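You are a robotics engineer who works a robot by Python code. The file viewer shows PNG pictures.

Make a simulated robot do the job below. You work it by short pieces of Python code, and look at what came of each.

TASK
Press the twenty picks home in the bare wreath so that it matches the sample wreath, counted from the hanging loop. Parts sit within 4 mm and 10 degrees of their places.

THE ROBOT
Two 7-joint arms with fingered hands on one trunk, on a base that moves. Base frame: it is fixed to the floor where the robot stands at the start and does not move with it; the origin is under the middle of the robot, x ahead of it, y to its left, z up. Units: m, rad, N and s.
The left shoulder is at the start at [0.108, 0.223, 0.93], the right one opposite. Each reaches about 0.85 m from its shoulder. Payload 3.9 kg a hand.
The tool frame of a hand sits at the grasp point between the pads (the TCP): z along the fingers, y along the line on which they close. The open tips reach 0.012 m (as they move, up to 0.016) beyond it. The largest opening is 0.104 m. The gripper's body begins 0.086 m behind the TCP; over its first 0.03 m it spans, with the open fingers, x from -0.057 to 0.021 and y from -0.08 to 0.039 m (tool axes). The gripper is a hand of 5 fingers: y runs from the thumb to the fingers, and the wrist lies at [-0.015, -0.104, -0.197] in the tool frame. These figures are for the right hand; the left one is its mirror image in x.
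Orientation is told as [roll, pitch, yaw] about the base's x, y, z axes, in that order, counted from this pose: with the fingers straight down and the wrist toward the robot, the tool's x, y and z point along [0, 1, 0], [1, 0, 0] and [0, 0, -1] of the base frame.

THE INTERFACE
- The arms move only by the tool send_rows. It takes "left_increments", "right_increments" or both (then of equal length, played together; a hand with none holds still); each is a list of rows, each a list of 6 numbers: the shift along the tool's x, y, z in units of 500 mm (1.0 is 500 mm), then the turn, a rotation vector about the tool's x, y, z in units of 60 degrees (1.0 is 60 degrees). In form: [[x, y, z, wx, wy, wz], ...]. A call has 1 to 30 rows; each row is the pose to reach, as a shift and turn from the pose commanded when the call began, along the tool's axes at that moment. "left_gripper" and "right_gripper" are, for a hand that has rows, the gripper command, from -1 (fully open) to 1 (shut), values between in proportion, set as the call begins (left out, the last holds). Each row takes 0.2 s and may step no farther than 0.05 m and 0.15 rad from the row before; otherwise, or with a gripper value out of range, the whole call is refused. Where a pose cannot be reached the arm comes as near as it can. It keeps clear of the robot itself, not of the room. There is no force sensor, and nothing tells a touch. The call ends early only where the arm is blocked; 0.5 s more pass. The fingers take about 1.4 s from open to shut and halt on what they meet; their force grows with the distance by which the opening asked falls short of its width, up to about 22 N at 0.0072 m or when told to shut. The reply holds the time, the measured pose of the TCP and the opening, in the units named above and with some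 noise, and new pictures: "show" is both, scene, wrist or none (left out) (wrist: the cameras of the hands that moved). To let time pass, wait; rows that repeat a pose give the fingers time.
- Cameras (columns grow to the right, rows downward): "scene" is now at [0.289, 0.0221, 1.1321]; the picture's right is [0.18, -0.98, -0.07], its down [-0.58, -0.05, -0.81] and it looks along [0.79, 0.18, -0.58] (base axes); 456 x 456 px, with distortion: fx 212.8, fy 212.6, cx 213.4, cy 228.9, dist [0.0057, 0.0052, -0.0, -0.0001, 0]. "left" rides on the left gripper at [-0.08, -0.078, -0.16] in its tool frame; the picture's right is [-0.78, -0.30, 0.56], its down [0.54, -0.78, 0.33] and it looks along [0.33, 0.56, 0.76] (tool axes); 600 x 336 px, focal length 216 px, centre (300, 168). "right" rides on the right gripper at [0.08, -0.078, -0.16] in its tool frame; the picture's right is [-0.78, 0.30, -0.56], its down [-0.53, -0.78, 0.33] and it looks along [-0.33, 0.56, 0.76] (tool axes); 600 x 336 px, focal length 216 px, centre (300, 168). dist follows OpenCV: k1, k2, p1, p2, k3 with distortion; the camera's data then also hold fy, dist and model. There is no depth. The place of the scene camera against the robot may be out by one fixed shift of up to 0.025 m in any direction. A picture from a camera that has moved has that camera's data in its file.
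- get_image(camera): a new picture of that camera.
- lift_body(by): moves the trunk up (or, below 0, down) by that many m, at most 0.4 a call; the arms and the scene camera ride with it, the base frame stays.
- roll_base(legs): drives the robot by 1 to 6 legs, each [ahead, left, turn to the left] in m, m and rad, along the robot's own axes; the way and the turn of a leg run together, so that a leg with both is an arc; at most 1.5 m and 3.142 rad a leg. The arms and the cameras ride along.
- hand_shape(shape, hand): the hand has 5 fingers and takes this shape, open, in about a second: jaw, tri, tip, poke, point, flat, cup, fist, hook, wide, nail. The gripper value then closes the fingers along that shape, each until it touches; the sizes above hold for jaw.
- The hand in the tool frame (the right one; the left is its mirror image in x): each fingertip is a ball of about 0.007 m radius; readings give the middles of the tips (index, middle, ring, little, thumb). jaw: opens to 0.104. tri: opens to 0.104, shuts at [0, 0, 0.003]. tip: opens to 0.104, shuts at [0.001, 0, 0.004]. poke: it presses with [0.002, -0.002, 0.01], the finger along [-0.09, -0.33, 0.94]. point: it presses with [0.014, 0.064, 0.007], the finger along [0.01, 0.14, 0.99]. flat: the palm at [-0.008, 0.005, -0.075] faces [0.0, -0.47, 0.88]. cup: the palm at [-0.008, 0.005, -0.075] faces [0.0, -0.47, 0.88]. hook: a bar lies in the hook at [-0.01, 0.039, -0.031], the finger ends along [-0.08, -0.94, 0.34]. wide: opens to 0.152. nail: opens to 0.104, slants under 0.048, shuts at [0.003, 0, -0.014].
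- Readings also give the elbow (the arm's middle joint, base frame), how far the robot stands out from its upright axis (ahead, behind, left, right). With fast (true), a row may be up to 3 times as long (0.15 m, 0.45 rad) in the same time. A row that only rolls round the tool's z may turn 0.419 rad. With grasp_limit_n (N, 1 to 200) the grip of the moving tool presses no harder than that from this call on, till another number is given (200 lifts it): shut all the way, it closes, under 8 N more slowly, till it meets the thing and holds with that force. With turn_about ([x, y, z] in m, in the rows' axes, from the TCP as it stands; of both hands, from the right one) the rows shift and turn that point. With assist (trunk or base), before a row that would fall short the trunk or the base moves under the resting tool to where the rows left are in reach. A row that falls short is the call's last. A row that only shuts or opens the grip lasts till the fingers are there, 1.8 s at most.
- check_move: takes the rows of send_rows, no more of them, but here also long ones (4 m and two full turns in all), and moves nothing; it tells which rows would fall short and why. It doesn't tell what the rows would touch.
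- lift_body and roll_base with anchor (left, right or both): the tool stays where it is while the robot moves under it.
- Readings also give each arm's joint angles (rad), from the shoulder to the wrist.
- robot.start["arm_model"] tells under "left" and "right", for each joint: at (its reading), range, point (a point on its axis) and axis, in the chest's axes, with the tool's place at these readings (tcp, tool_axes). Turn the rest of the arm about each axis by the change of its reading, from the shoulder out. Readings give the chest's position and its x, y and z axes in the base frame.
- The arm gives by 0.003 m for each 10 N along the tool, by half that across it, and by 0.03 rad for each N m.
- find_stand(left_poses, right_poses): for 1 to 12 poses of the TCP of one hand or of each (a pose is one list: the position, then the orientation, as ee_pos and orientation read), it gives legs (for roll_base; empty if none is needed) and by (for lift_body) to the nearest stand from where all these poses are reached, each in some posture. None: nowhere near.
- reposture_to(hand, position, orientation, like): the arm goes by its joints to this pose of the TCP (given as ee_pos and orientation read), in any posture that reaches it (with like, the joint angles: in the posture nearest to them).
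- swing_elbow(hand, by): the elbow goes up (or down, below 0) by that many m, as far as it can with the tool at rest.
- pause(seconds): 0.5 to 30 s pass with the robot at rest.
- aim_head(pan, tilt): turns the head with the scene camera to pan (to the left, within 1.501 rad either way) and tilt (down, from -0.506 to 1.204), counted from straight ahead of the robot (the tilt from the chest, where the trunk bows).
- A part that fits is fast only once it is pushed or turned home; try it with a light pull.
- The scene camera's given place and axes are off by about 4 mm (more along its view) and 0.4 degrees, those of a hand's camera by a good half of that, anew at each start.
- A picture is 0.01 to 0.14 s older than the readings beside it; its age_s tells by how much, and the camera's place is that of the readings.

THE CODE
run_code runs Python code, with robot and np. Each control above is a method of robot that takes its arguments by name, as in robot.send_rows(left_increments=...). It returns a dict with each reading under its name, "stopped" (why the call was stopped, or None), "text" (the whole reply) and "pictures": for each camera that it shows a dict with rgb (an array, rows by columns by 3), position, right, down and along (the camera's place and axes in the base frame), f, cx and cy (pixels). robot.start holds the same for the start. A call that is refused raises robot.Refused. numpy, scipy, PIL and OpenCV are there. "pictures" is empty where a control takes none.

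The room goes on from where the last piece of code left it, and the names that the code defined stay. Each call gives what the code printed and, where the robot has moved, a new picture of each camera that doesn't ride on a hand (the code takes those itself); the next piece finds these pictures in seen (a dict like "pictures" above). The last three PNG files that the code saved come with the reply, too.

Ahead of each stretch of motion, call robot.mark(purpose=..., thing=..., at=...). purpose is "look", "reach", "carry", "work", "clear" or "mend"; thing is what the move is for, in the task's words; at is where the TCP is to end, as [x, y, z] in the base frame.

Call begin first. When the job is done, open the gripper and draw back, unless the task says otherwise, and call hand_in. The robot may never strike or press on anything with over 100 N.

Request:
begin()

```text
The code runs in /workdir/runs/start0.
time_s: 0.0
left_ee_pos: [0.5584, 0.2032, 1.0981]
left_orientation: [-0.001, 0.001, 0.001]
left_grip_width: 0.1036
left_shape: jaw
left_fingertips: [[-0.006, 0.0578, 0.0032], [0.0112, 0.0592, 0.0038], [0.0283, 0.06, 0.0005], [0.0426, 0.0572, -0.0192], [-0.0008, -0.0585, 0.0016]]
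left_joint angles: [2.393, 0.59, -0.995, 1.429, 1.337, -2.014, 0.745]
left_elbow: [0.3538, 0.3899, 1.0669]
right_ee_pos: [0.4344, -0.2279, 1.0956]
right_orientation: [-0.001, 0.002, 0.0]
right_grip_width: 0.1033
right_shape: jaw
right_fingertips: [[0.0064, 0.0583, 0.0033], [-0.0109, 0.0592, 0.0042], [-0.0274, 0.0594, -0.0003], [-0.0427, 0.0572, -0.0193], [-0.0003, -0.0589, 0.0025]]
right_joint angles: [2.656, 0.853, -1.168, 1.785, -1.403, 2.012, -2.159]
right_elbow: [0.2752, -0.4575, 1.089]
trunk travel left (down, up): [-0.075, 0.316]
robot x, y, heading: [0.0032, 0.0038, -0.003]
stands out: [0.635, 0.452, 0.471, 0.534]
chest position: [0.0732, -0.0005, 0.9418]
chest axes: [[0.9375, 0.0001, -0.3481], [0.0, 1.0, 0.0003], [0.3481, -0.0002, 0.9375]]
head pan, tilt: [0.19, 0.271]
at 0 s; pictures: scene
```

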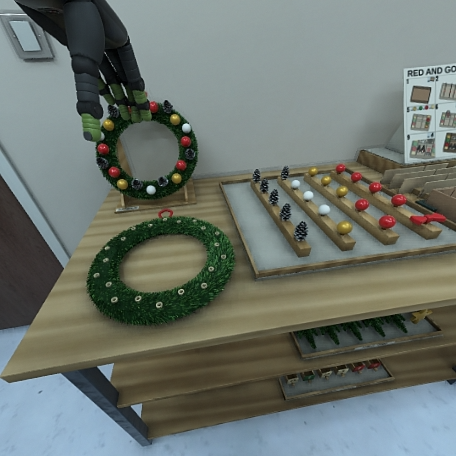

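```python
import pprint
for k,v in robot.start.items():
    if k not in('pictures','text'): print(k, v)
print(robot.start['text'])
from PIL import Image
for c in ['scene','left','right']:
    r=robot.get_image(camera=c)
    p=r['pictures'][c]
    print(c,{k:v for k,v in p.items() if k!='rgb'})
    im=Image.fromarray(p['rgb']); im=im.resize((im.width*3,im.height*3),Image.LANCZOS); im.save(f'{c}0.png')
print([m for m in dir(robot) if not m.startswith('_')])
```

```text
stopped None
time_s 0.0
left_ee_pos [0.5584, 0.2032, 1.0981]
left_orientation [-0.001, 0.001, 0.001]
left_grip_width 0.1036
left_shape jaw
left_fingertips [[-0.006, 0.0578, 0.0032], [0.0112, 0.0592, 0.0038], [0.0283, 0.06, 0.0005], [0.0426, 0.0572, -0.0192], [-0.0008, -0.0585, 0.0016]]
left_joint angles [2.393, 0.59, -0.995, 1.429, 1.337, -2.014, 0.745]
left_elbow [0.3538, 0.3899, 1.0669]
right_ee_pos [0.4344, -0.2279, 1.0956]
right_orientation [-0.001, 0.002, 0.0]
right_grip_width 0.1033
right_shape jaw
right_fingertips [[0.0064, 0.0583, 0.0033], [-0.0109, 0.0592, 0.0042], [-0.0274, 0.0594, -0.0003], [-0.0427, 0.0572, -0.0193], [-0.0003, -0.0589, 0.0025]]
right_joint angles [2.656, 0.853, -1.168, 1.785, -1.403, 2.012, -2.159]
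right_elbow [0.2752, -0.4575, 1.089]
trunk travel left (down, up) [-0.075, 0.316]
robot x, y, heading [0.0032, 0.0038, -0.003]
stands out [0.635, 0.452, 0.471, 0.534]
chest position [0.0732, -0.0005, 0.9418]
chest axes [[0.9375, 0.0001, -0.3481], [0.0, 1.0, 0.0003], [0.3481, -0.0002, 0.9375]]
head pan, tilt [0.19, 0.271]
arm_model {'left': {'at': [2.3932, 0.5894, -0.99554, 1.42908, 1.33745, -2.01341, 0.74508], 'range': [[-1.15192, 2.96706], [-0.40143, 2.56563], [-2.56563, 2.56563], [0.03491, 2.51327], [-2.86234, 2.86234], [-2.00713, 2.00713], [-3.00197, 3.00197]], 'point': [[0.0371, 0.1538, -0.0001], [0.0372, 0.2233, -0.0001], [0.0926, 0.2779, 0.0599], [0.2202, 0.3915, 0.2142], [0.2313, 0.3452, 0.3008], [0.2307, 0.2194, 0.4635], [0.2771, 0.2194, 0.4338]], 'axis': [[-0.0001, -1.0, 0.0002], [-0.7348, 0.0002, 0.6783], [-0.5639, -0.5559, -0.6107], [0.8216, -0.4525, -0.3468], [0.003, 0.6118, -0.791], [-0.3646, -0.7359, -0.5706], [-0.8427, 0.0001, 0.5384]], 'slides': [False, False, False, False, False, False, False], 'tcp': [0.3974, 0.2044, 0.3151], 'tool_axes': [[-0.0006, 1.0, -0.0012], [0.9371, 0.001, 0.349], [0.349, -0.0009, -0.9371]]}, 'right': {'at': [2.65604, 0.85329, -1.16763, 1.78617, -1.40324, 2.01271, -2.15967], 'range': [[-1.15192, 2.96706], [-0.40143, 2.56563], [-2.56563, 2.56563], [0.03491, 2.51327], [-2.86234, 2.86234], [-2.00713, 2.00713], [-3.00197, 3.00197]], 'point': [[0.0371, -0.1533, 0.0], [0.0371, -0.2228, 0.0], [0.0671, -0.2968, 0.0572], [0.1365, -0.4575, 0.2068], [0.1336, -0.3969, 0.2847], [0.115, -0.2422, 0.419], [0.1614, -0.2423, 0.3894]], 'axis': [[-0.0001, -1.0, 0.0002], [0.8858, -0.0002, -0.4641], [0.3051, -0.7533, 0.5826], [-0.952, -0.2578, 0.165], [-0.0905, 0.752, 0.653], [-0.4471, 0.5552, -0.7013], [0.8431, -0.0003, -0.5377]], 'slides': [False, False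, False, False, False, False, False], 'tcp': [0.2819, -0.2273, 0.2707], 'tool_axes': [[0.0001, 1.0, -0.0004], [0.9369, 0.0001, 0.3497], [0.3497, -0.0005, -0.9369]]}}
time_s: 0.0
left_ee_pos: [0.5584, 0.2032, 1.0981]
left_orientation: [-0.001, 0.001, 0.001]
left_grip_width: 0.1036
left_shape: jaw
left_fingertips: [[-0.006, 0.0578, 0.0032], [0.0112, 0.0592, 0.0038], [0.0283, 0.06, 0.0005], [0.0426, 0.0572, -0.0192], [-0.0008, -0.0585, 0.0016]]
left_joint angles: [2.393, 0.59, -0.995, 1.429, 1.337, -2.014, 0.745]
left_elbow: [0.3538, 0.3899, 1.0669]
right_ee_pos: [0.4344, -0.2279, 1.0956]
right_orientation: [-0.001, 0.002, 0.0]
right_grip_width: 0.1033
right_shape: jaw
right_fingertips: [[0.0064, 0.0583, 0.0033], [-0.0109, 0.0592, 0.0042], [-0.0274, 0.0594, -0.0003], [-0.0427, 0.0572, -0.0193], [-0.0003, -0.0589, 0.0025]]
right_joint angles: [2.656, 0.853, -1.168, 1.785, -1.403, 2.012, -2.159]
right_elbow: [0.2752, -0.4575, 1.089]
trunk travel left (down, up): [-0.075, 0.316]
robot x, y, heading: [0.0032, 0.0038, -0.003]
stands out: [0.635, 0.452, 0.471, 0.534]
chest position: [0.0732, -0.0005, 0.9418]
chest axes: [[0.9375, 0.0001, -0.3481], [0.0, 1.0, 0.0003], [0.3481, -0.0002, 0.9375]]
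head pan, tilt: [0.19, 0.271]
scene {'position': array([0.289 , 0.0221, 1.1321]), 'right': array([ 0.177, -0.982, -0.066]), 'down': array([-0.5821, -0.0504, -0.8116]), 'along': array([ 0.7936,  0.1821, -0.5805]), 'f': 212.8, 'cx': 213.4, 'cy': 228.9, 'fy': 212.6, 'dist': array([ 0.0057,  0.0052, -0.    , -0.0001,  0.    ]), 'model': 'radial', 'age_s': 0.013}
left {'position': array([0.4816, 0.1237, 1.2576]), 'right': array([-0.2967, -0.7753, -0.5576]), 'down': array([-0.777 ,  0.5354, -0.331 ]), 'along': array([ 0.5552,  0.3351, -0.7612]), 'f': 215.7, 'cx': 300.0, 'cy': 168.0, 'age_s': 0.043}
right {'position': array([ 0.3564, -0.1469,  1.2558]), 'right': array([ 0.2969, -0.7766,  0.5556]), 'down': array([-0.7772, -0.5345, -0.3321]), 'along': array([ 0.5549, -0.3332, -0.7623]), 'f': 215.7, 'cx': 300.0, 'cy': 168.0, 'age_s': 0.028}
['Refused', 'start']
at 0 s; pictures: scene0.png, left0.png, right0.png
```

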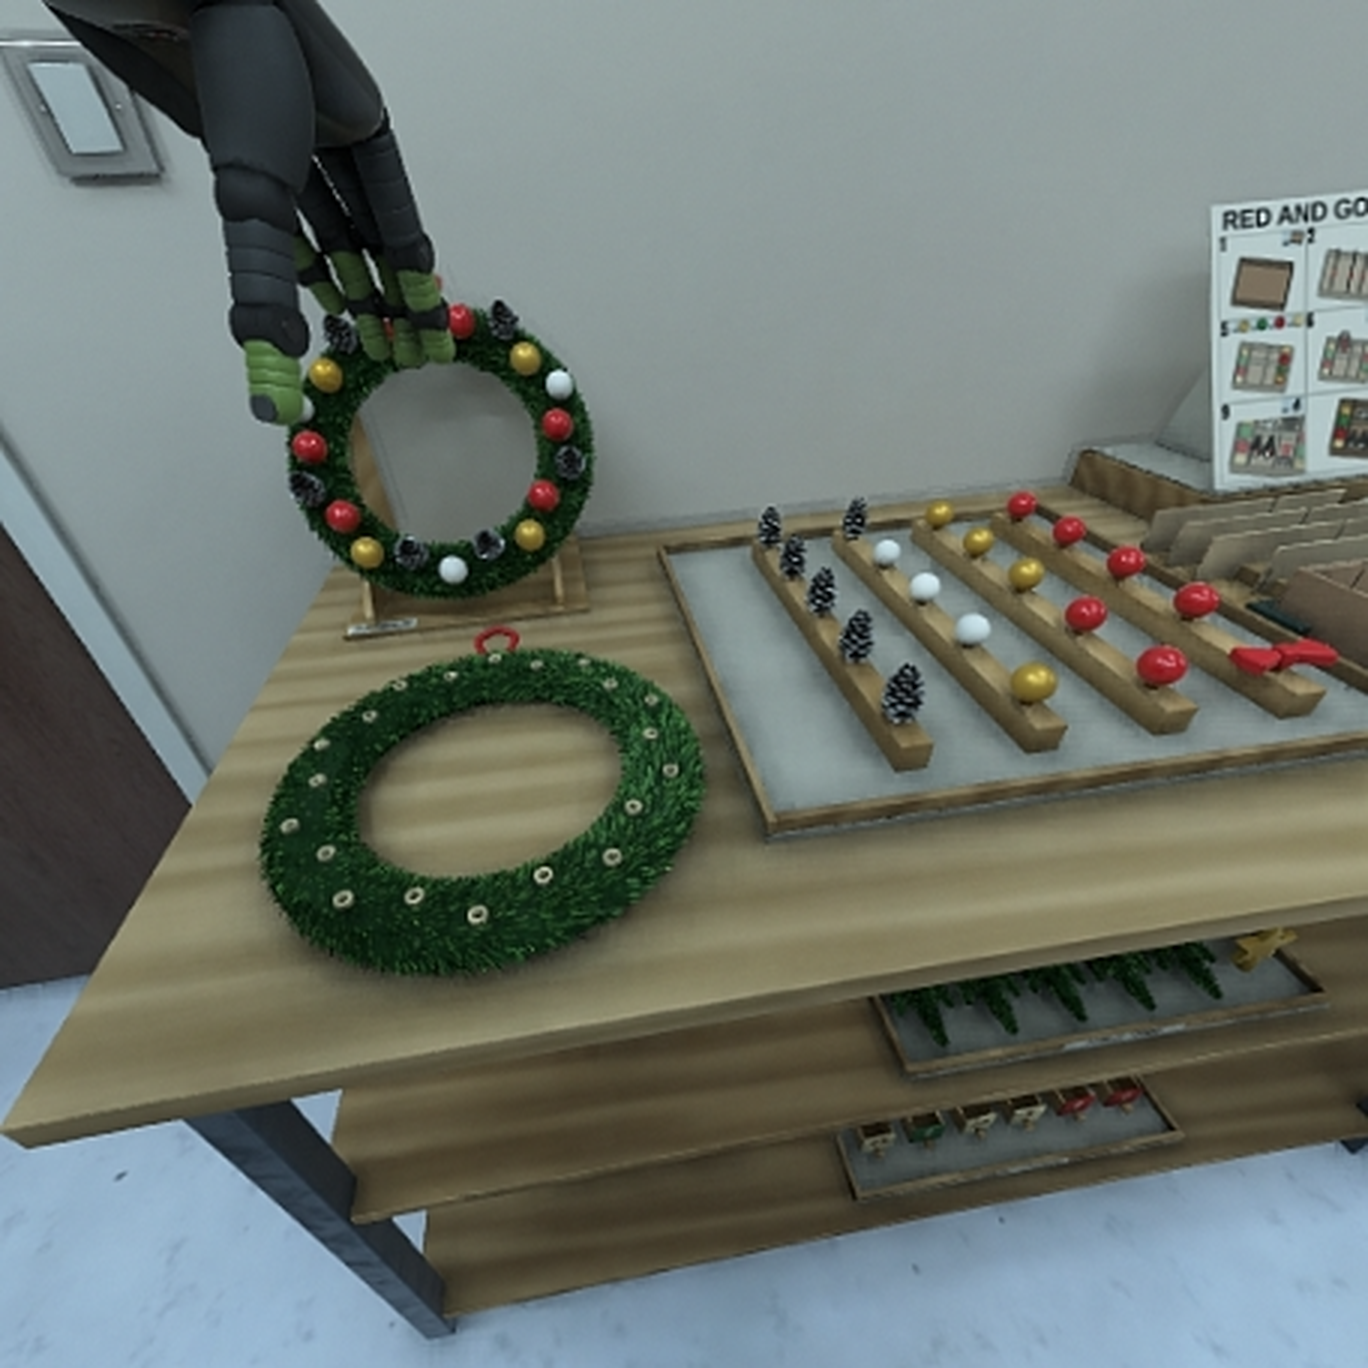

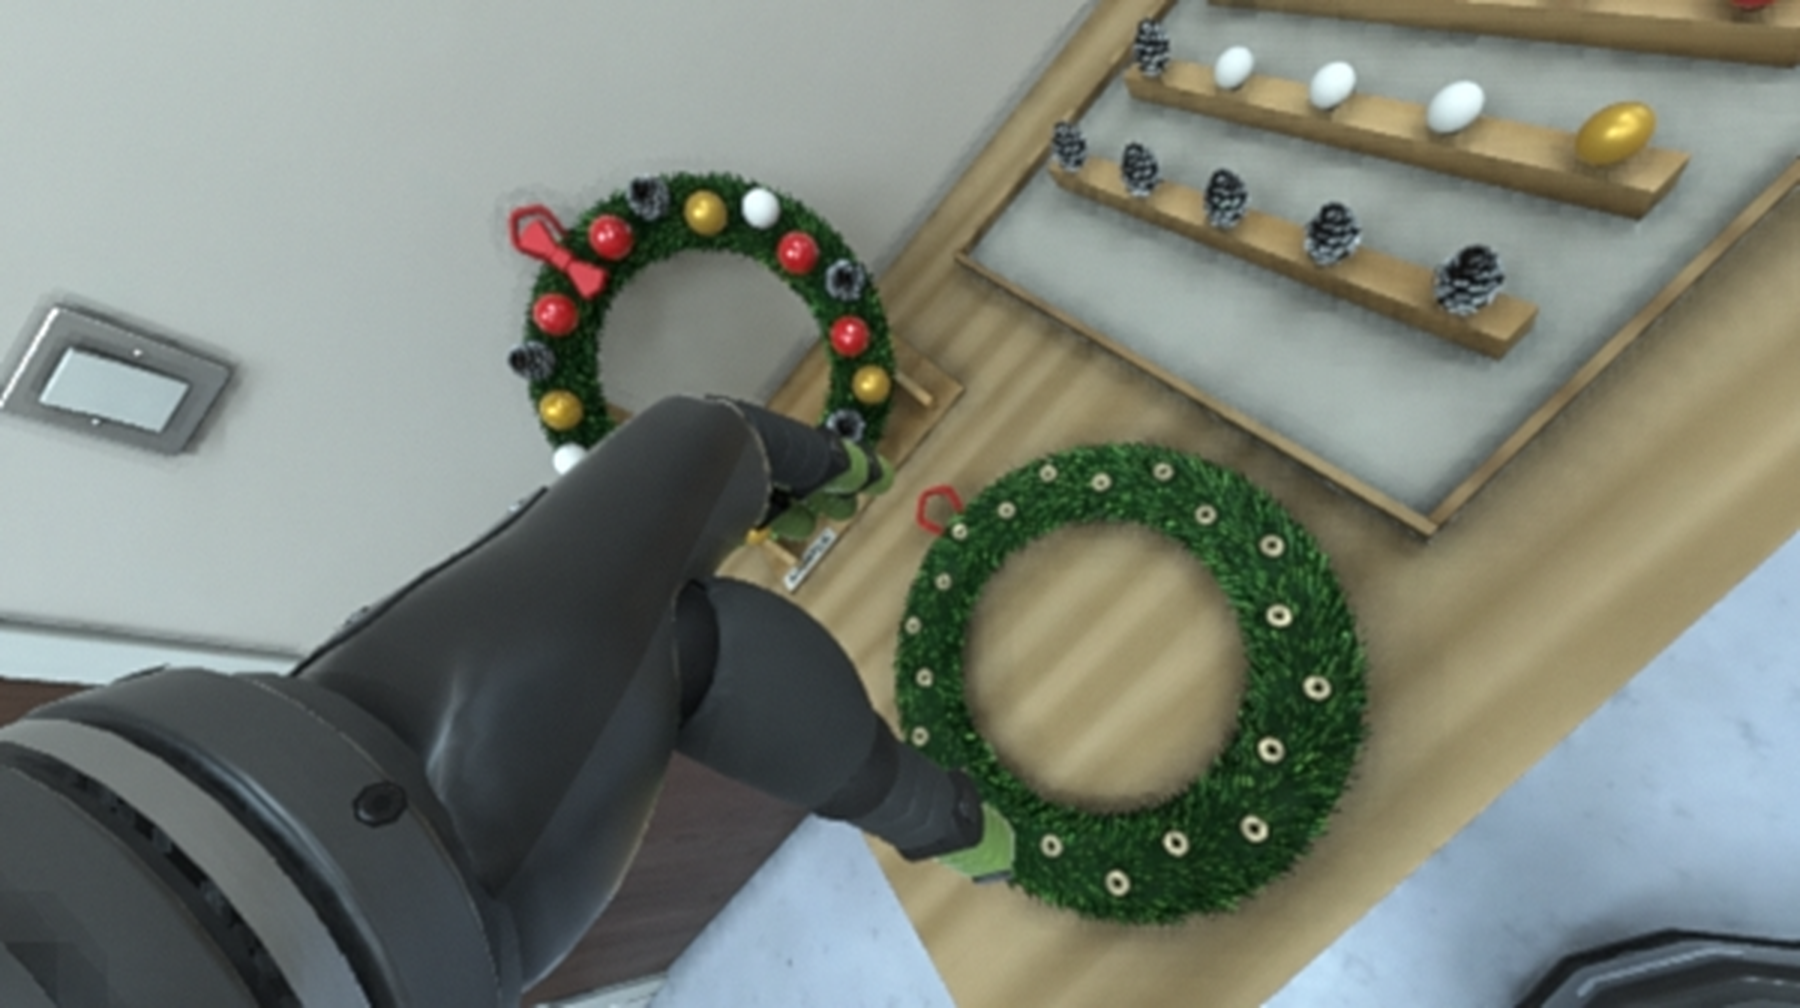

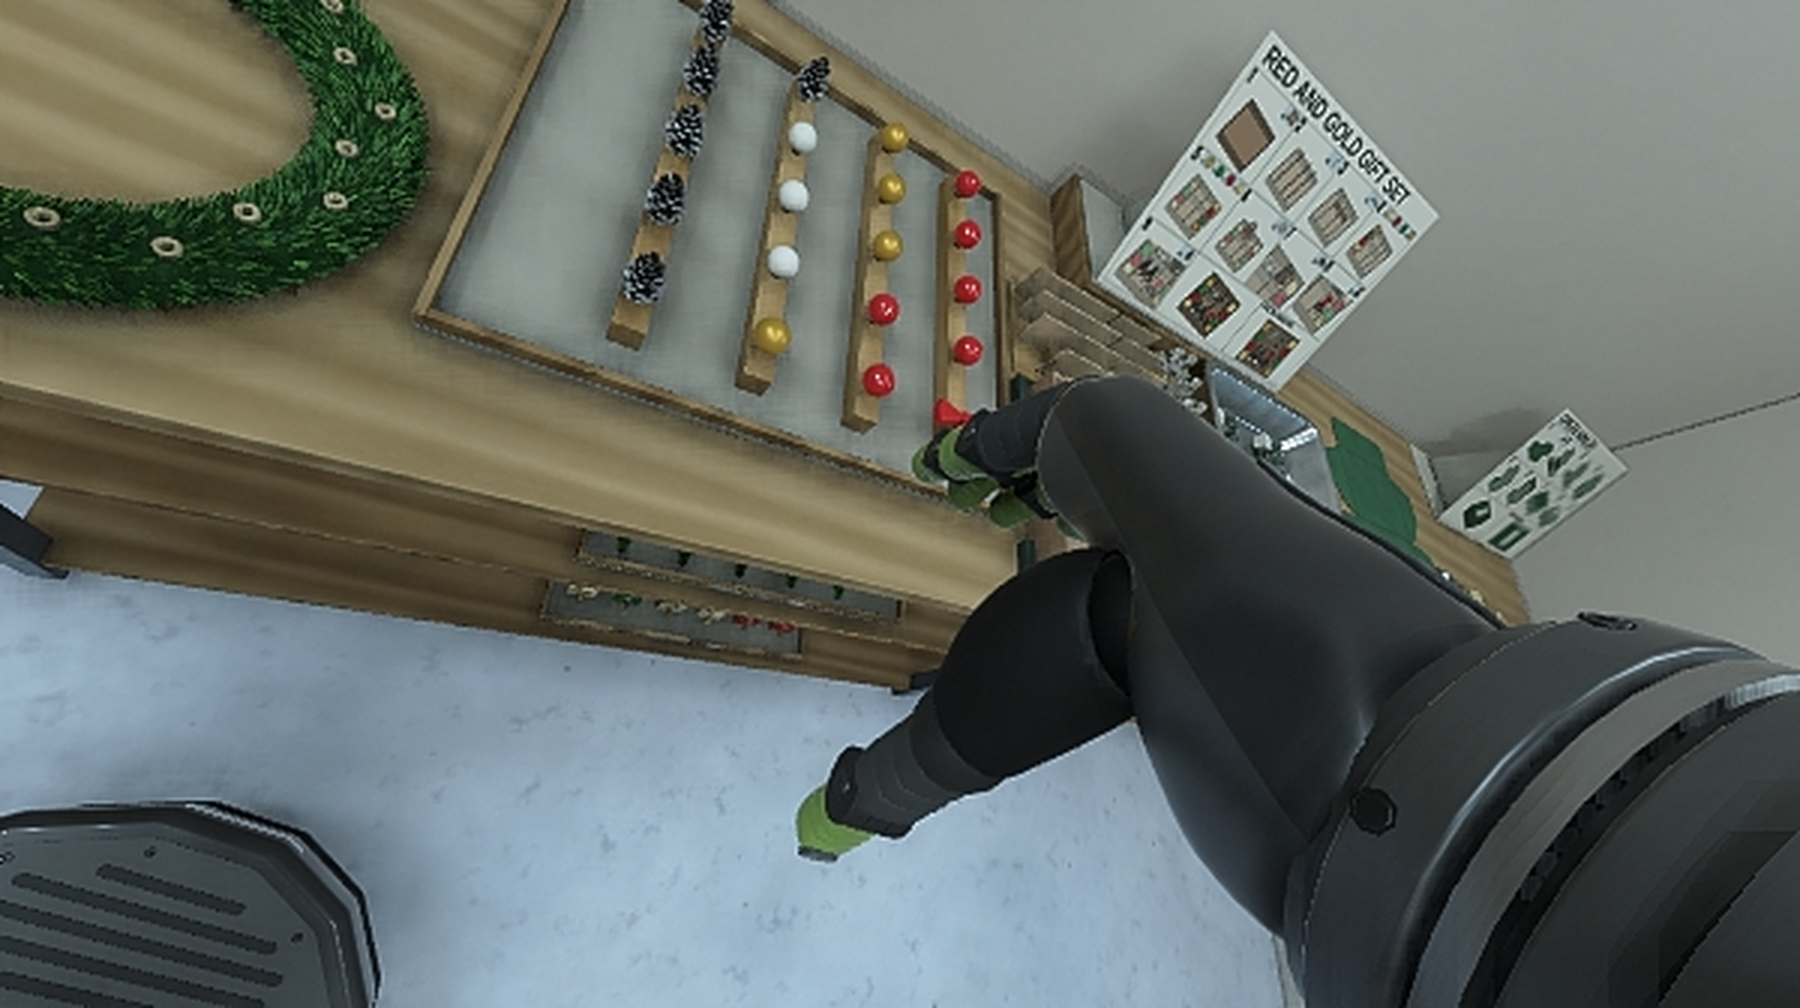

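```python
import cv2, pickle
from scipy.spatial.transform import Rotation as Rot
def snap(c,n=4):
    ps=[robot.get_image(camera=c)['pictures'][c] for i in range(n)]
    p=dict(ps[-1]); p['rgb']=np.mean([q['rgb'].astype(float) for q in ps],0)
    for k in ['position','right','down','along']: p[k]=np.mean([q[k] for q in ps],0)
    p['name']=c
    return p
def crop(p,box,s,fn,marks=None,gamma=1.0,grid=True):
    x0,y0,x1,y1=box
    rgb=p['rgb'] if isinstance(p,dict) else p
    a=np.clip(255*(np.clip(rgb,0,255)/255.)**gamma,0,255).astype(np.uint8)[y0:y1,x0:x1]
    a=cv2.resize(a,None,fx=s,fy=s,interpolation=cv2.INTER_CUBIC)
    if grid:
        st=10 if s>=6 else 20
        for x in range((x0//st+1)*st,x1,st):
            X=int((x-x0+.5)*s); cv2.line(a,(X,0),(X,8),(255,255,0),1); cv2.putText(a,str(x),(X-12,20),0,0.35,(255,255,0),1)
        for y in range((y0//st+1)*st,y1,st):
            Y=int((y-y0+.5)*s); cv2.line(a,(0,Y),(8,Y),(255,255,0),1); cv2.putText(a,str(y),(10,Y+4),0,0.35,(255,255,0),1)
    if marks is not None:
        for i,m in enumerate(marks):
            X=int(round((m[0]-x0+.5)*s));Y=int(round((m[1]-y0+.5)*s))
            cv2.drawMarker(a,(X,Y),(255,0,255),cv2.MARKER_CROSS,9,1); cv2.putText(a,str(m[2]) if len(m)>2 else str(i),(X+8,Y-8),0,0.45,(0,255,255),1)
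    if fn: Image.fromarray(a).save(fn)
    return a
S0=snap('scene',8);L0=snap('left',8);R0=snap('right',8)
crop(S0,(80,80,220,220),8,'a.png',gamma=.8)
crop(L0,(160,50,330,200),8,'b.png',gamma=.8)
crop(S0,(80,200,245,335),8,'c.png',gamma=.8)
```

```text
at 0 s; pictures: a.png, b.png, c.png
```

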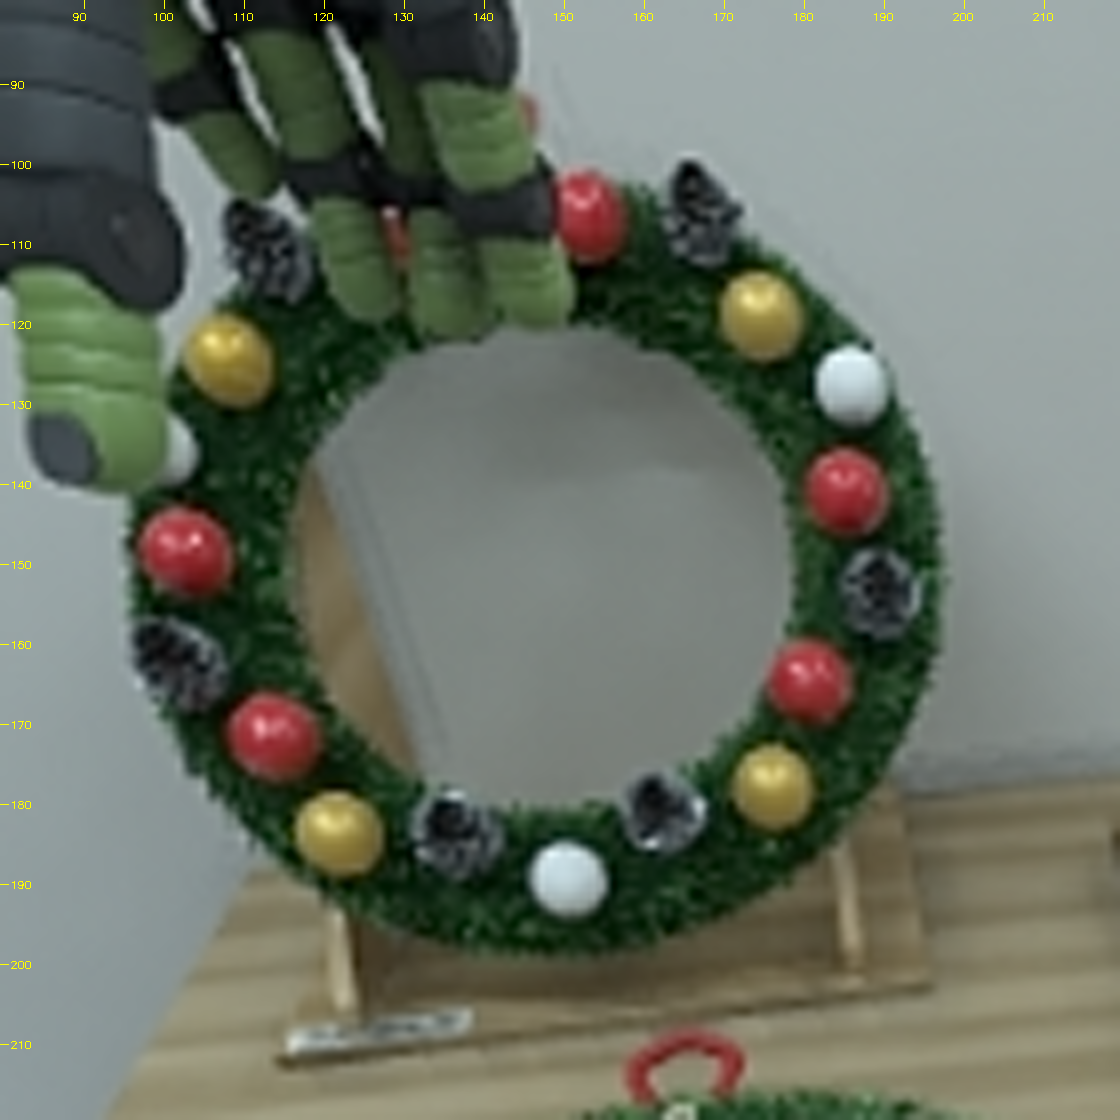

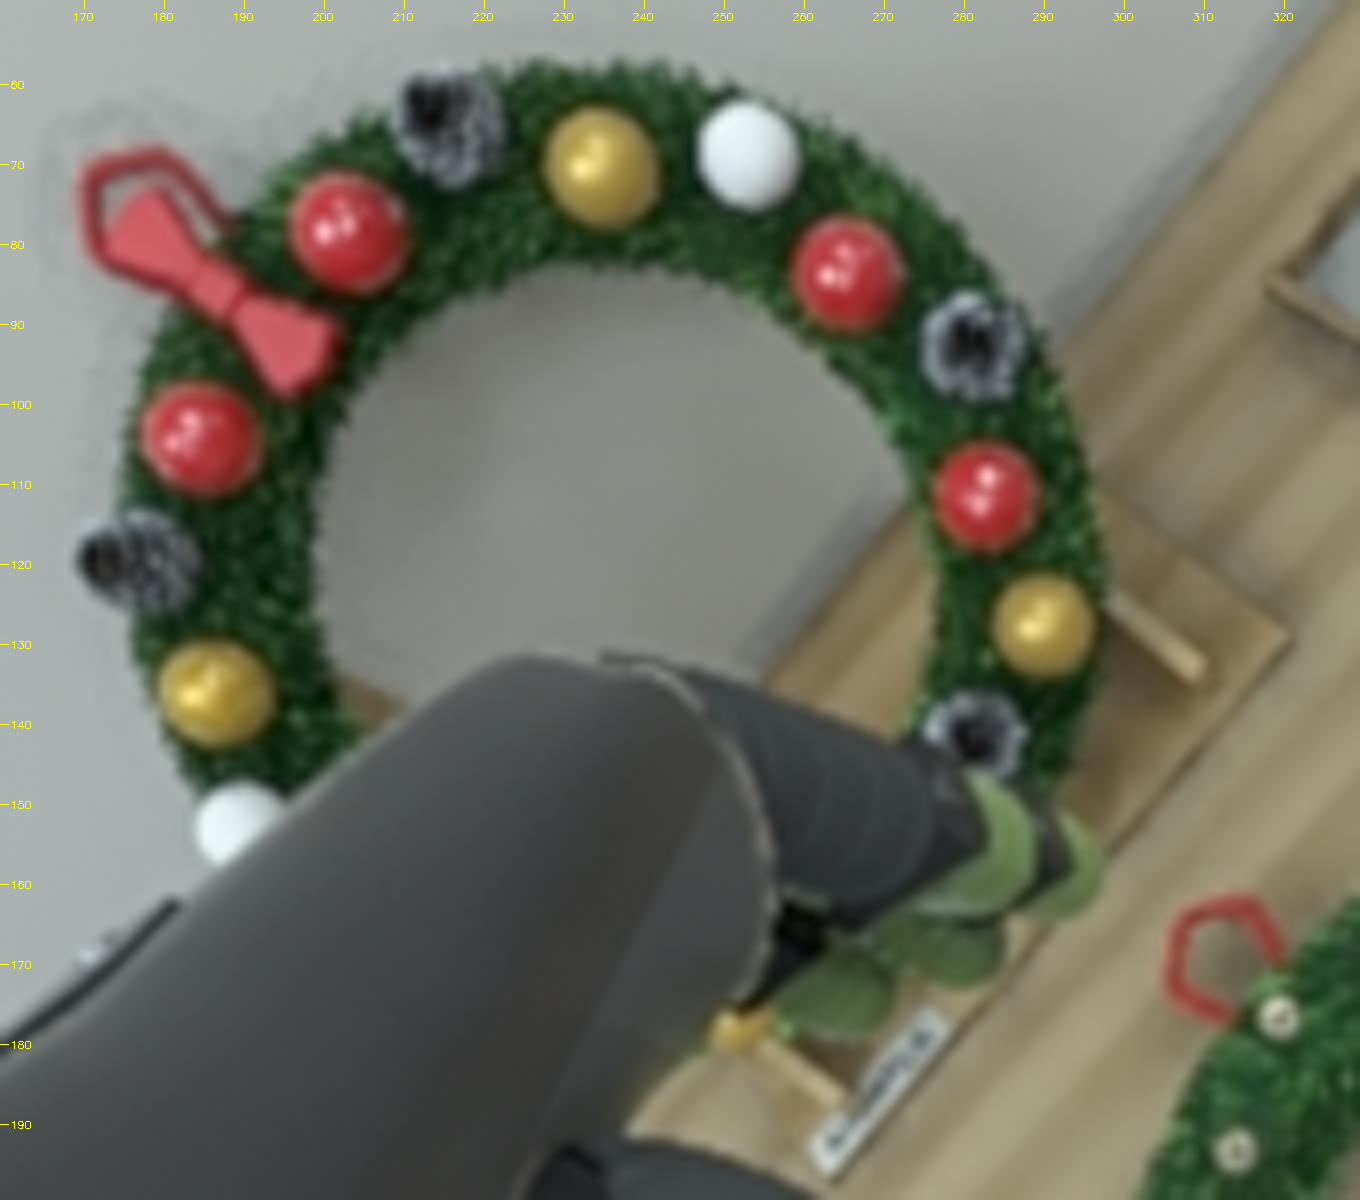

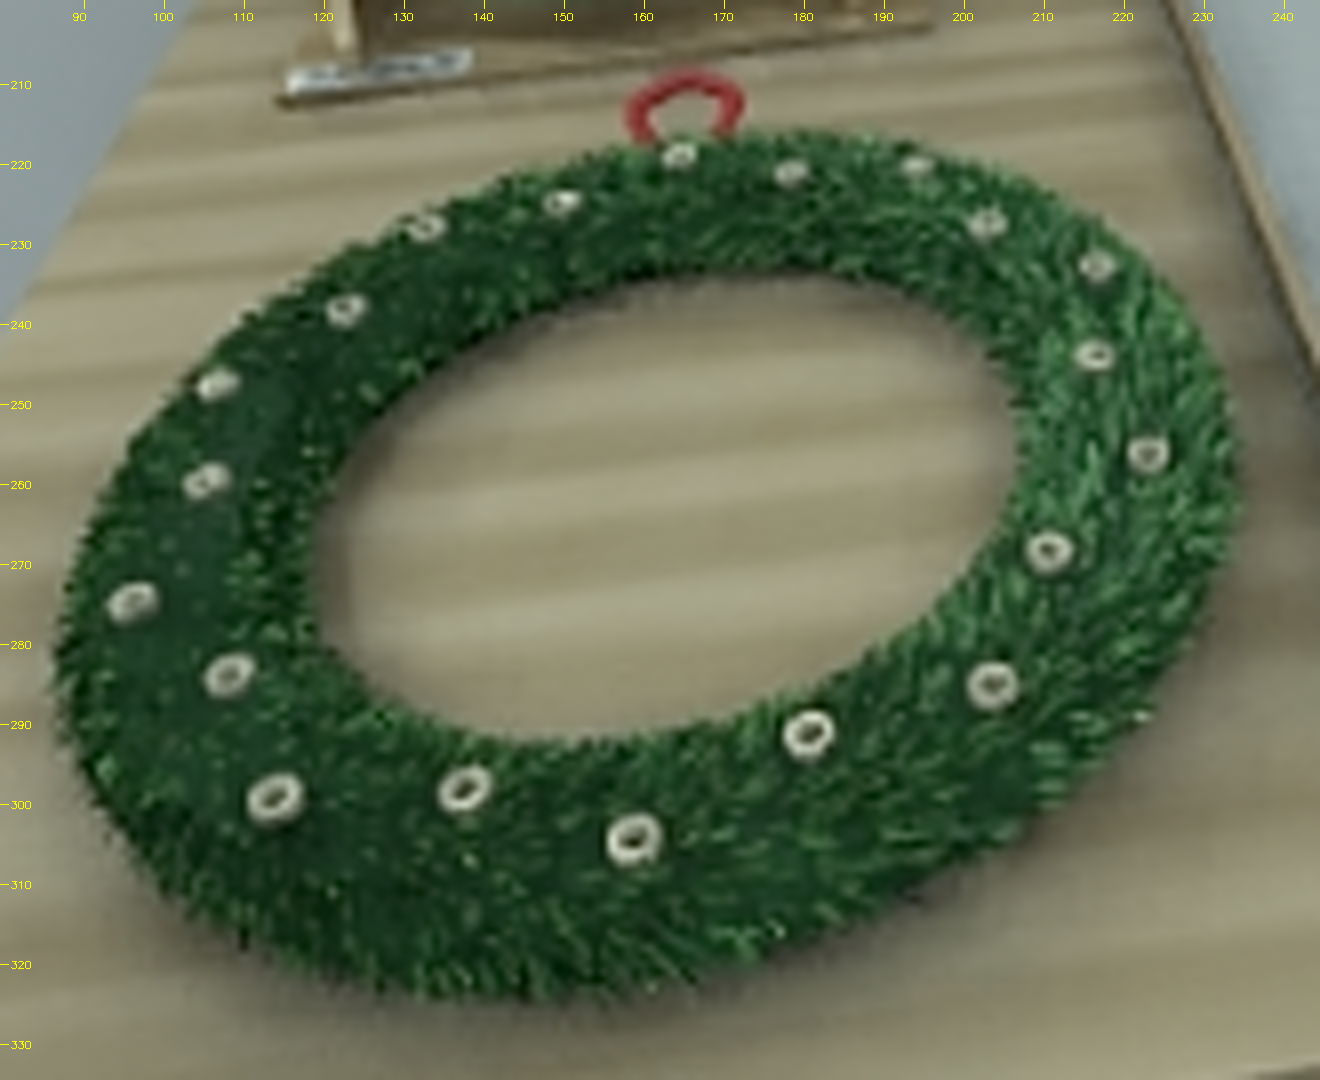

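```python
crop(L0,(290,135,470,320),7,'a.png',gamma=.8)
crop(S0,(235,150,456,275),7,'b.png',gamma=.8)
crop(R0,(190,0,350,160),8,'c.png',gamma=.8)
```

```text
at 0 s; pictures: a.png, b.png, c.png
```

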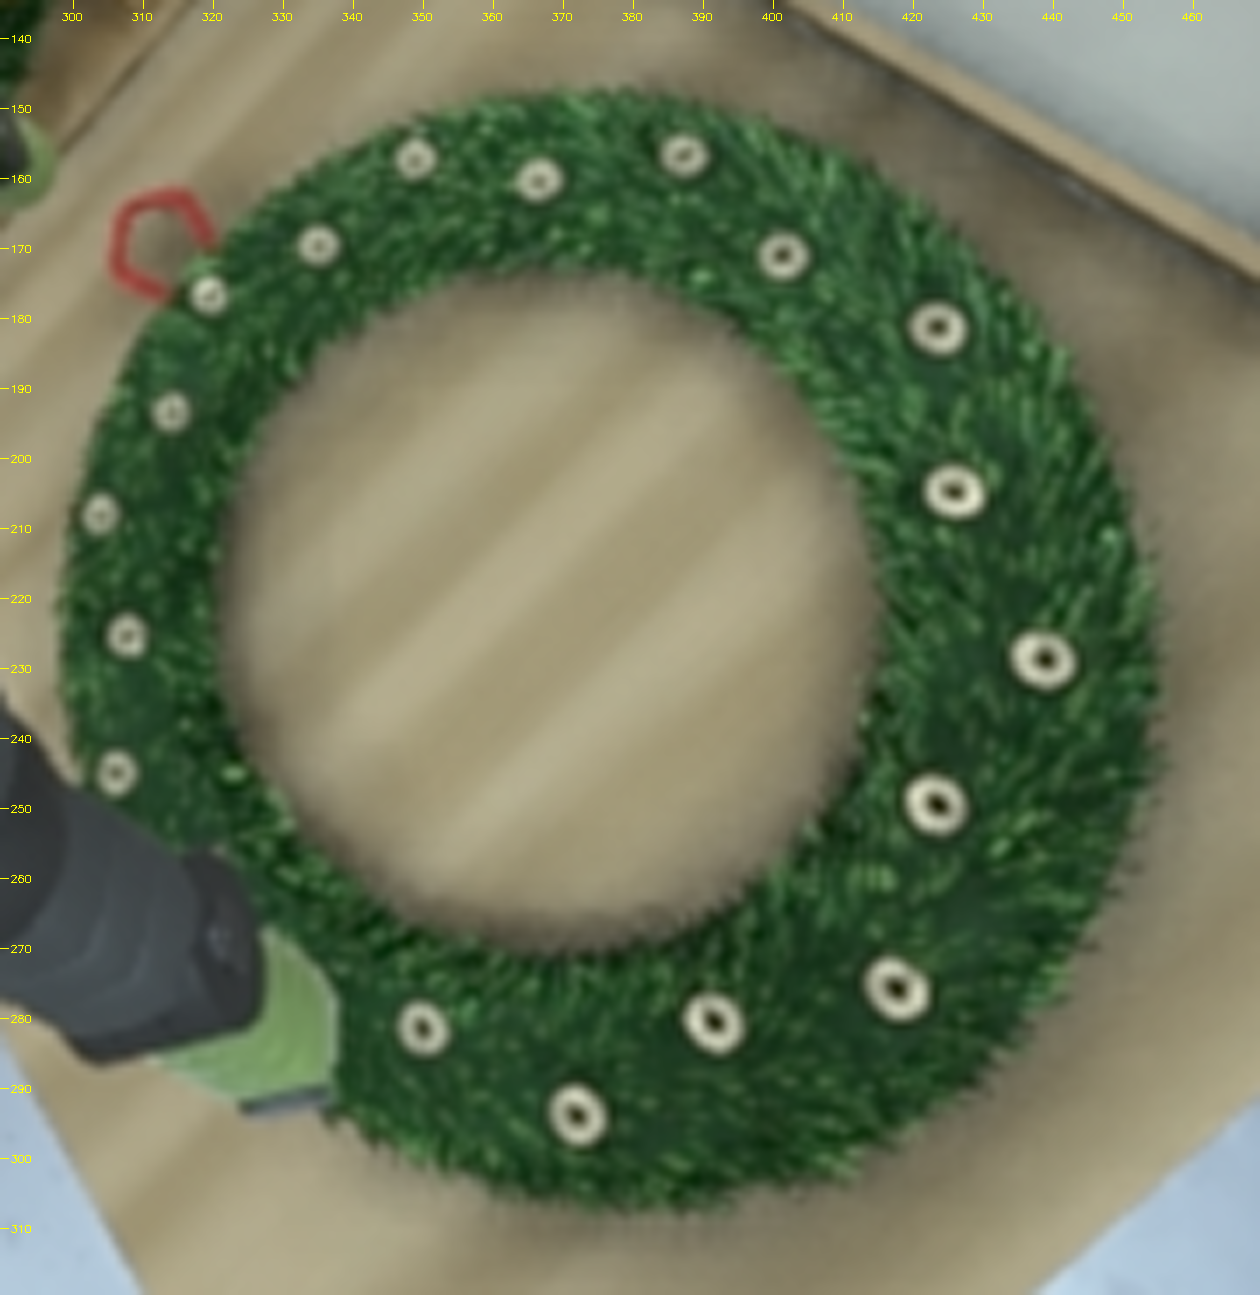

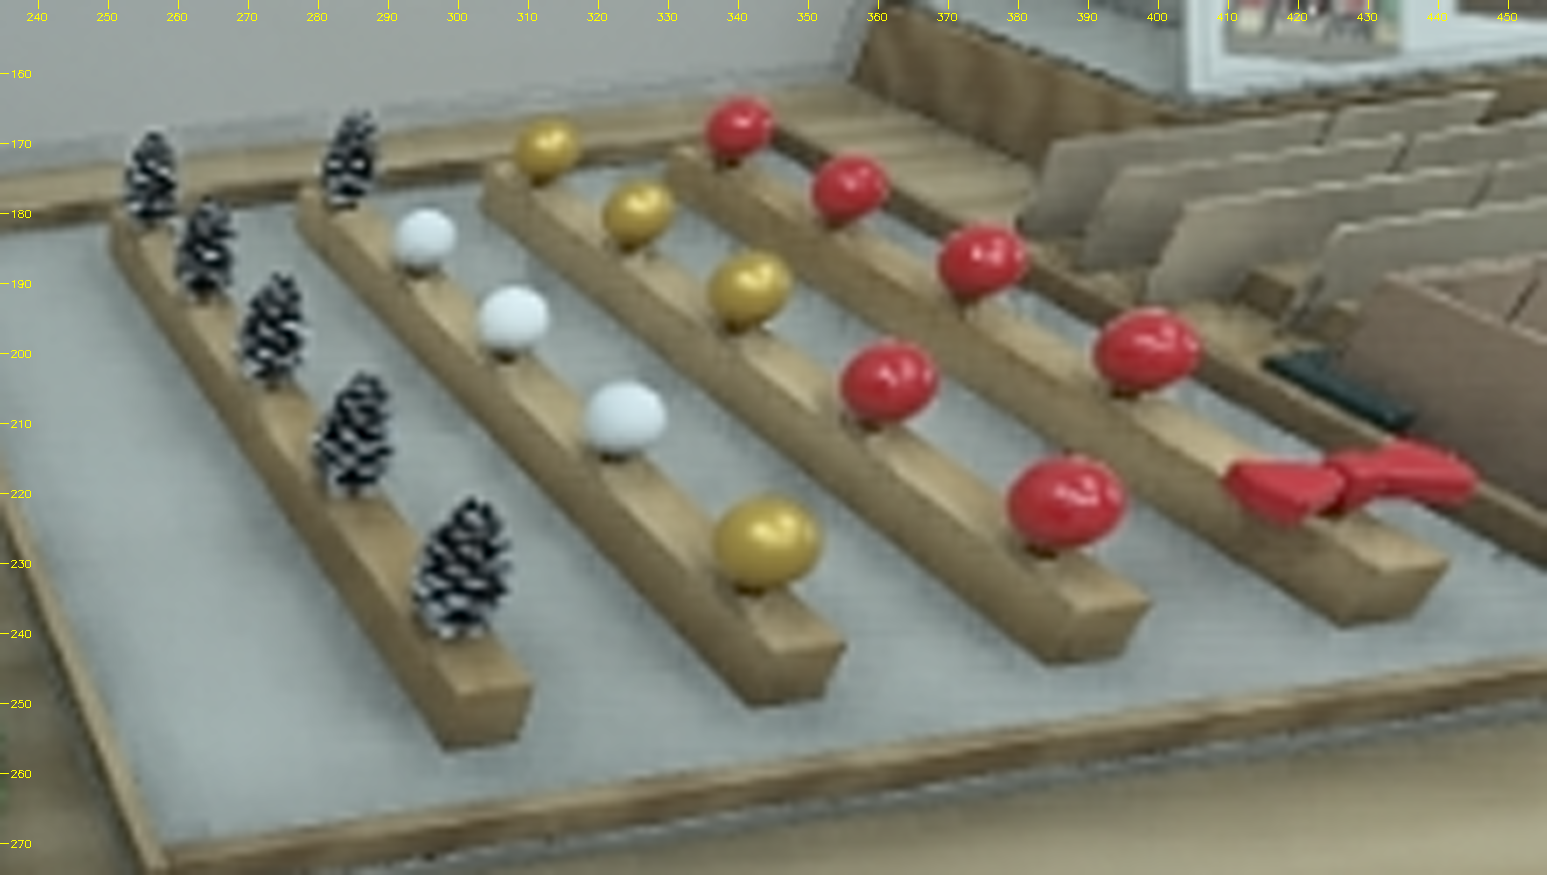

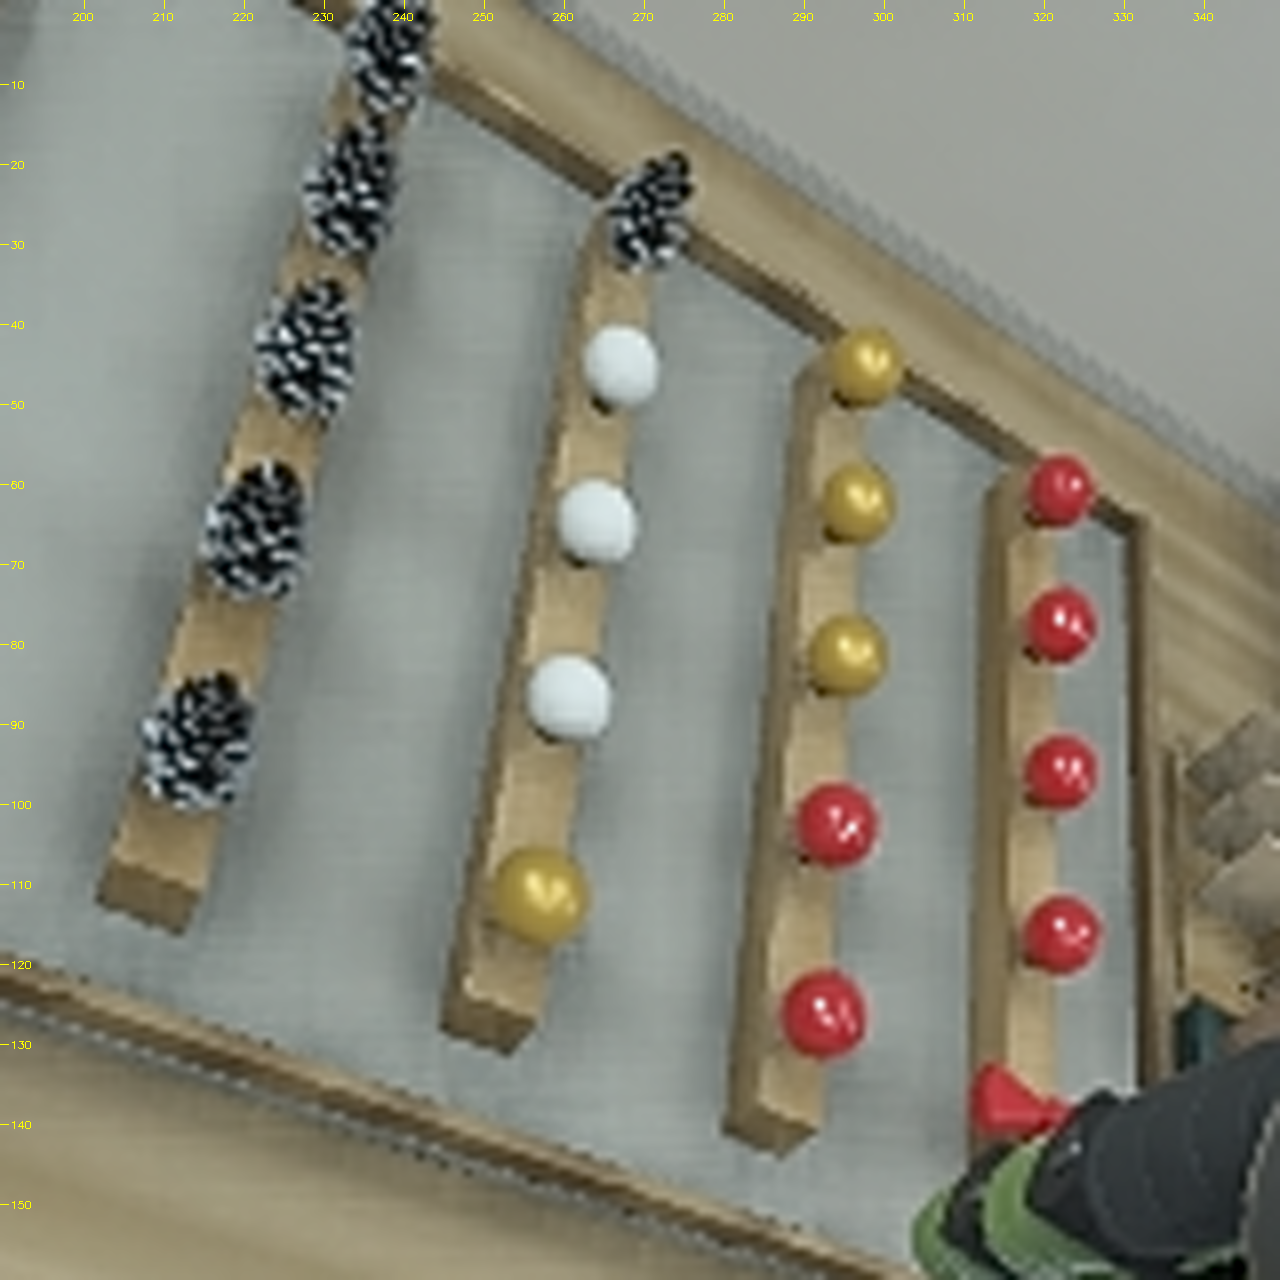

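```python
from scipy.optimize import least_squares
from scipy import ndimage as ndi
def camR(p):
    M=np.stack([p['right'],p['down'],p['along']],1); u,s,vt=np.linalg.svd(M); return u@vt
def adj(p,d):
    R=camR(p); q=dict(p); q['position']=p['position']+R@d[:3]; R2=R@Rot.from_rotvec(d[3:6]).as_matrix()
    q['right'],q['down'],q['along']=R2.T; return q
def proj(p,X):
    X=np.atleast_2d(X); c=(X-p['position'])@camR(p); x=c[:,0]/c[:,2]; y=c[:,1]/c[:,2]
    if 'dist' in p:
        k1,k2,p1,p2,k3=p['dist']; r2=x*x+y*y; g=1+k1*r2+k2*r2**2+k3*r2**3
        x,y=x*g+2*p1*x*y+p2*(r2+2*x*x), y*g+p1*(r2+2*y*y)+2*p2*x*y
    return np.stack([p['f']*x+p['cx']-.5,p.get('fy',p['f'])*y+p['cy']-.5],1)
def ray(p,uv):
    uv=np.atleast_2d(np.array(uv,float)); x=(uv[:,0]+.5-p['cx'])/p['f']; y=(uv[:,1]+.5-p['cy'])/p.get('fy',p['f'])
    if 'dist' in p:
        o=cv2.undistortPoints(np.stack([x,y],1)[:,None],np.eye(3),np.array(p['dist'])); x,y=o[:,0,0],o[:,0,1]
    d=np.stack([x,y,np.ones_like(x)],1)@camR(p).T
    return d/np.linalg.norm(d,axis=1)[:,None]
def onz(p,uv,z):
    d=ray(p,uv); return p['position']+d*((z-p['position'][2])/d[:,2])[:,None]
def tri(obs):
    A=np.zeros((3,3));b=np.zeros(3)
    for p,uv in obs:
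        d=ray(p,uv)[0]; M=np.eye(3)-np.outer(d,d); A+=M;b+=M@p['position']
    return np.linalg.solve(A,b)
def ringc(p,uv,r=6,s=6):
    u,v=int(round(uv[0])),int(round(uv[1])); H,W=p['rgb'].shape[:2]
    x0,y0=max(u-r-2,0),max(v-r-2,0)
    a=p['rgb'][y0:v+r+3,x0:u+r+3].astype(np.float32)
    a=cv2.resize(a,None,fx=s,fy=s,interpolation=cv2.INTER_CUBIC)
    g=(a[...,0]+a[...,2])/2
    th=(np.percentile(g,30)+g.max())/2*0.9
    m=ndi.binary_fill_holes(g>th); lab,n=ndi.label(m)
    best=None
    for i in range(1,n+1):
        ys,xs=np.nonzero(lab==i)
        if len(xs)<4*s*s: continue
        h=cv2.convexHull(np.stack([xs,ys],1).astype(np.int32)); M=cv2.moments(h)
        c=np.array([(M['m10']/M['m00']+.5)/s-.5+x0,(M['m01']/M['m00']+.5)/s-.5+y0])
        dd=np.linalg.norm(c-uv[:2])
        if best is None or dd<best[0]: best=(dd,c)
    return best[1]
def fromcrop(pts,x0,y0,s): return {k:np.array([v[0]/s+x0-.5,v[1]/s+y0-.5]) for k,v in pts.items()}
hs=fromcrop({0:(680,155),1:(791,173),2:(916,166),3:(987,222),4:(1097,266),5:(1094,355),6:(1148,454),7:(1049,551),8:(993,685),9:(809,733),10:(634,839),11:(465,788),12:(275,797),13:(229,675),14:(133,601),15:(206,481),16:(217,383),17:(346,309),18:(425,226),19:(562,202)},80,200,8)
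hl=fromcrop({0:(209,295),1:(318,245),2:(415,159),3:(539,180),4:(684,155),5:(783,256),6:(938,328),7:(954,491),8:(1043,659),9:(936,804),10:(897,988),11:(714,1022),12:(577,1115),13:(423,1028),16:(117,773),17:(127,636),18:(101,514),19:(171,412)},290,135,7)
hr=fromcrop({9:(42,216),8:(166,246),7:(247,211),6:(335,201),5:(347,148),4:(385,110),3:(344,55)},0,0,3)
hs={k:ringc(S0,v,5) for k,v in hs.items()}; hl={k:ringc(L0,v) for k,v in hl.items()}; hr={k:ringc(R0,v,7) for k,v in hr.items()}
for k in range(20):
    o=[(p,h[k]) for p,h in((S0,hs),(L0,hl),(R0,hr)) if k in h]
    if len(o)>1:
        X=tri(o); print(k,X.round(4),[ (proj(p,X)[0]-uv).round(1) for p,uv in o])
crop(R0,(0,0,160,110),8,'a.png',[(*v,k) for k,v in hr.items()],gamma=.8)
crop(S0,(80,200,245,335),8,'c.png',[(*v,k) for k,v in hs.items()],gamma=.8)
crop(L0,(340,0,600,130),6,'b.png',gamma=.8)
```

```text
0 [0.7463 0.2688 0.8206] [array([-2.5,  0.4]), array([ 1.7, -2.2])]
1 [0.7399 0.2264 0.8193] [array([-2.5,  0.5]), array([ 1.7, -2.3])]
2 [0.7482 0.1841 0.8183] [array([-2.3,  0.5]), array([ 1.7, -2.2])]
3 [0.7157 0.1537 0.8211] [array([-2.9, -0. ]), array([ 1.8, -2.4]), array([0.5, 1.2])]
4 [0.697  0.1145 0.8212] [array([-3. , -0.1]), array([ 1.9, -2.5]), array([0.4, 1.4])]
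5 [0.6546 0.1085 0.821 ] [array([-3.2, -0.1]), array([ 2. , -2.6]), array([0.3, 1.4])]
6 [0.6164 0.0875 0.8212] [array([-3.5, -0.3]), array([ 2.2, -2.9]), array([0.2, 1.7])]
7 [0.5785 0.1073 0.8212] [array([-3.7, -0.2]), array([ 2.4, -3.1]), array([0.1, 1.6])]
8 [0.5361 0.1129 0.8209] [array([-4.2, -0.3]), array([ 2.6, -3.3]), array([0.2, 1.8])]
9 [0.5173 0.1517 0.8205] [array([-4.3, -0.3]), array([ 2.4, -3.3]), array([0.4, 1.7])]
10 [0.4858 0.1814 0.8173] [array([-4.2,  0.9]), array([ 2.4, -3.5])]
11 [0.4929 0.2245 0.8176] [array([-4.1,  0.8]), array([ 2.2, -3.4])]
12 [0.4853 0.2669 0.8181] [array([-4.1,  0.7]), array([ 2. , -3.3])]
13 [0.5159 0.2972 0.8192] [array([-3.7,  0.5]), array([ 1.9, -3. ])]
16 [0.6138 0.3621 0.8222] [array([-2.8,  0.2]), array([ 1.6, -2.2])]
17 [0.6525 0.343  0.8207] [array([-2.8,  0.2]), array([ 1.7, -2.3])]
18 [0.6864 0.3292 0.8389] [array([-2.4,  0.2]), array([ 1.5, -2. ])]
19 [0.7147 0.2976 0.8213] [array([-2.9,  0.3]), array([ 1.9, -2.4])]
at 0 s; pictures: a.png, c.png, b.png
```

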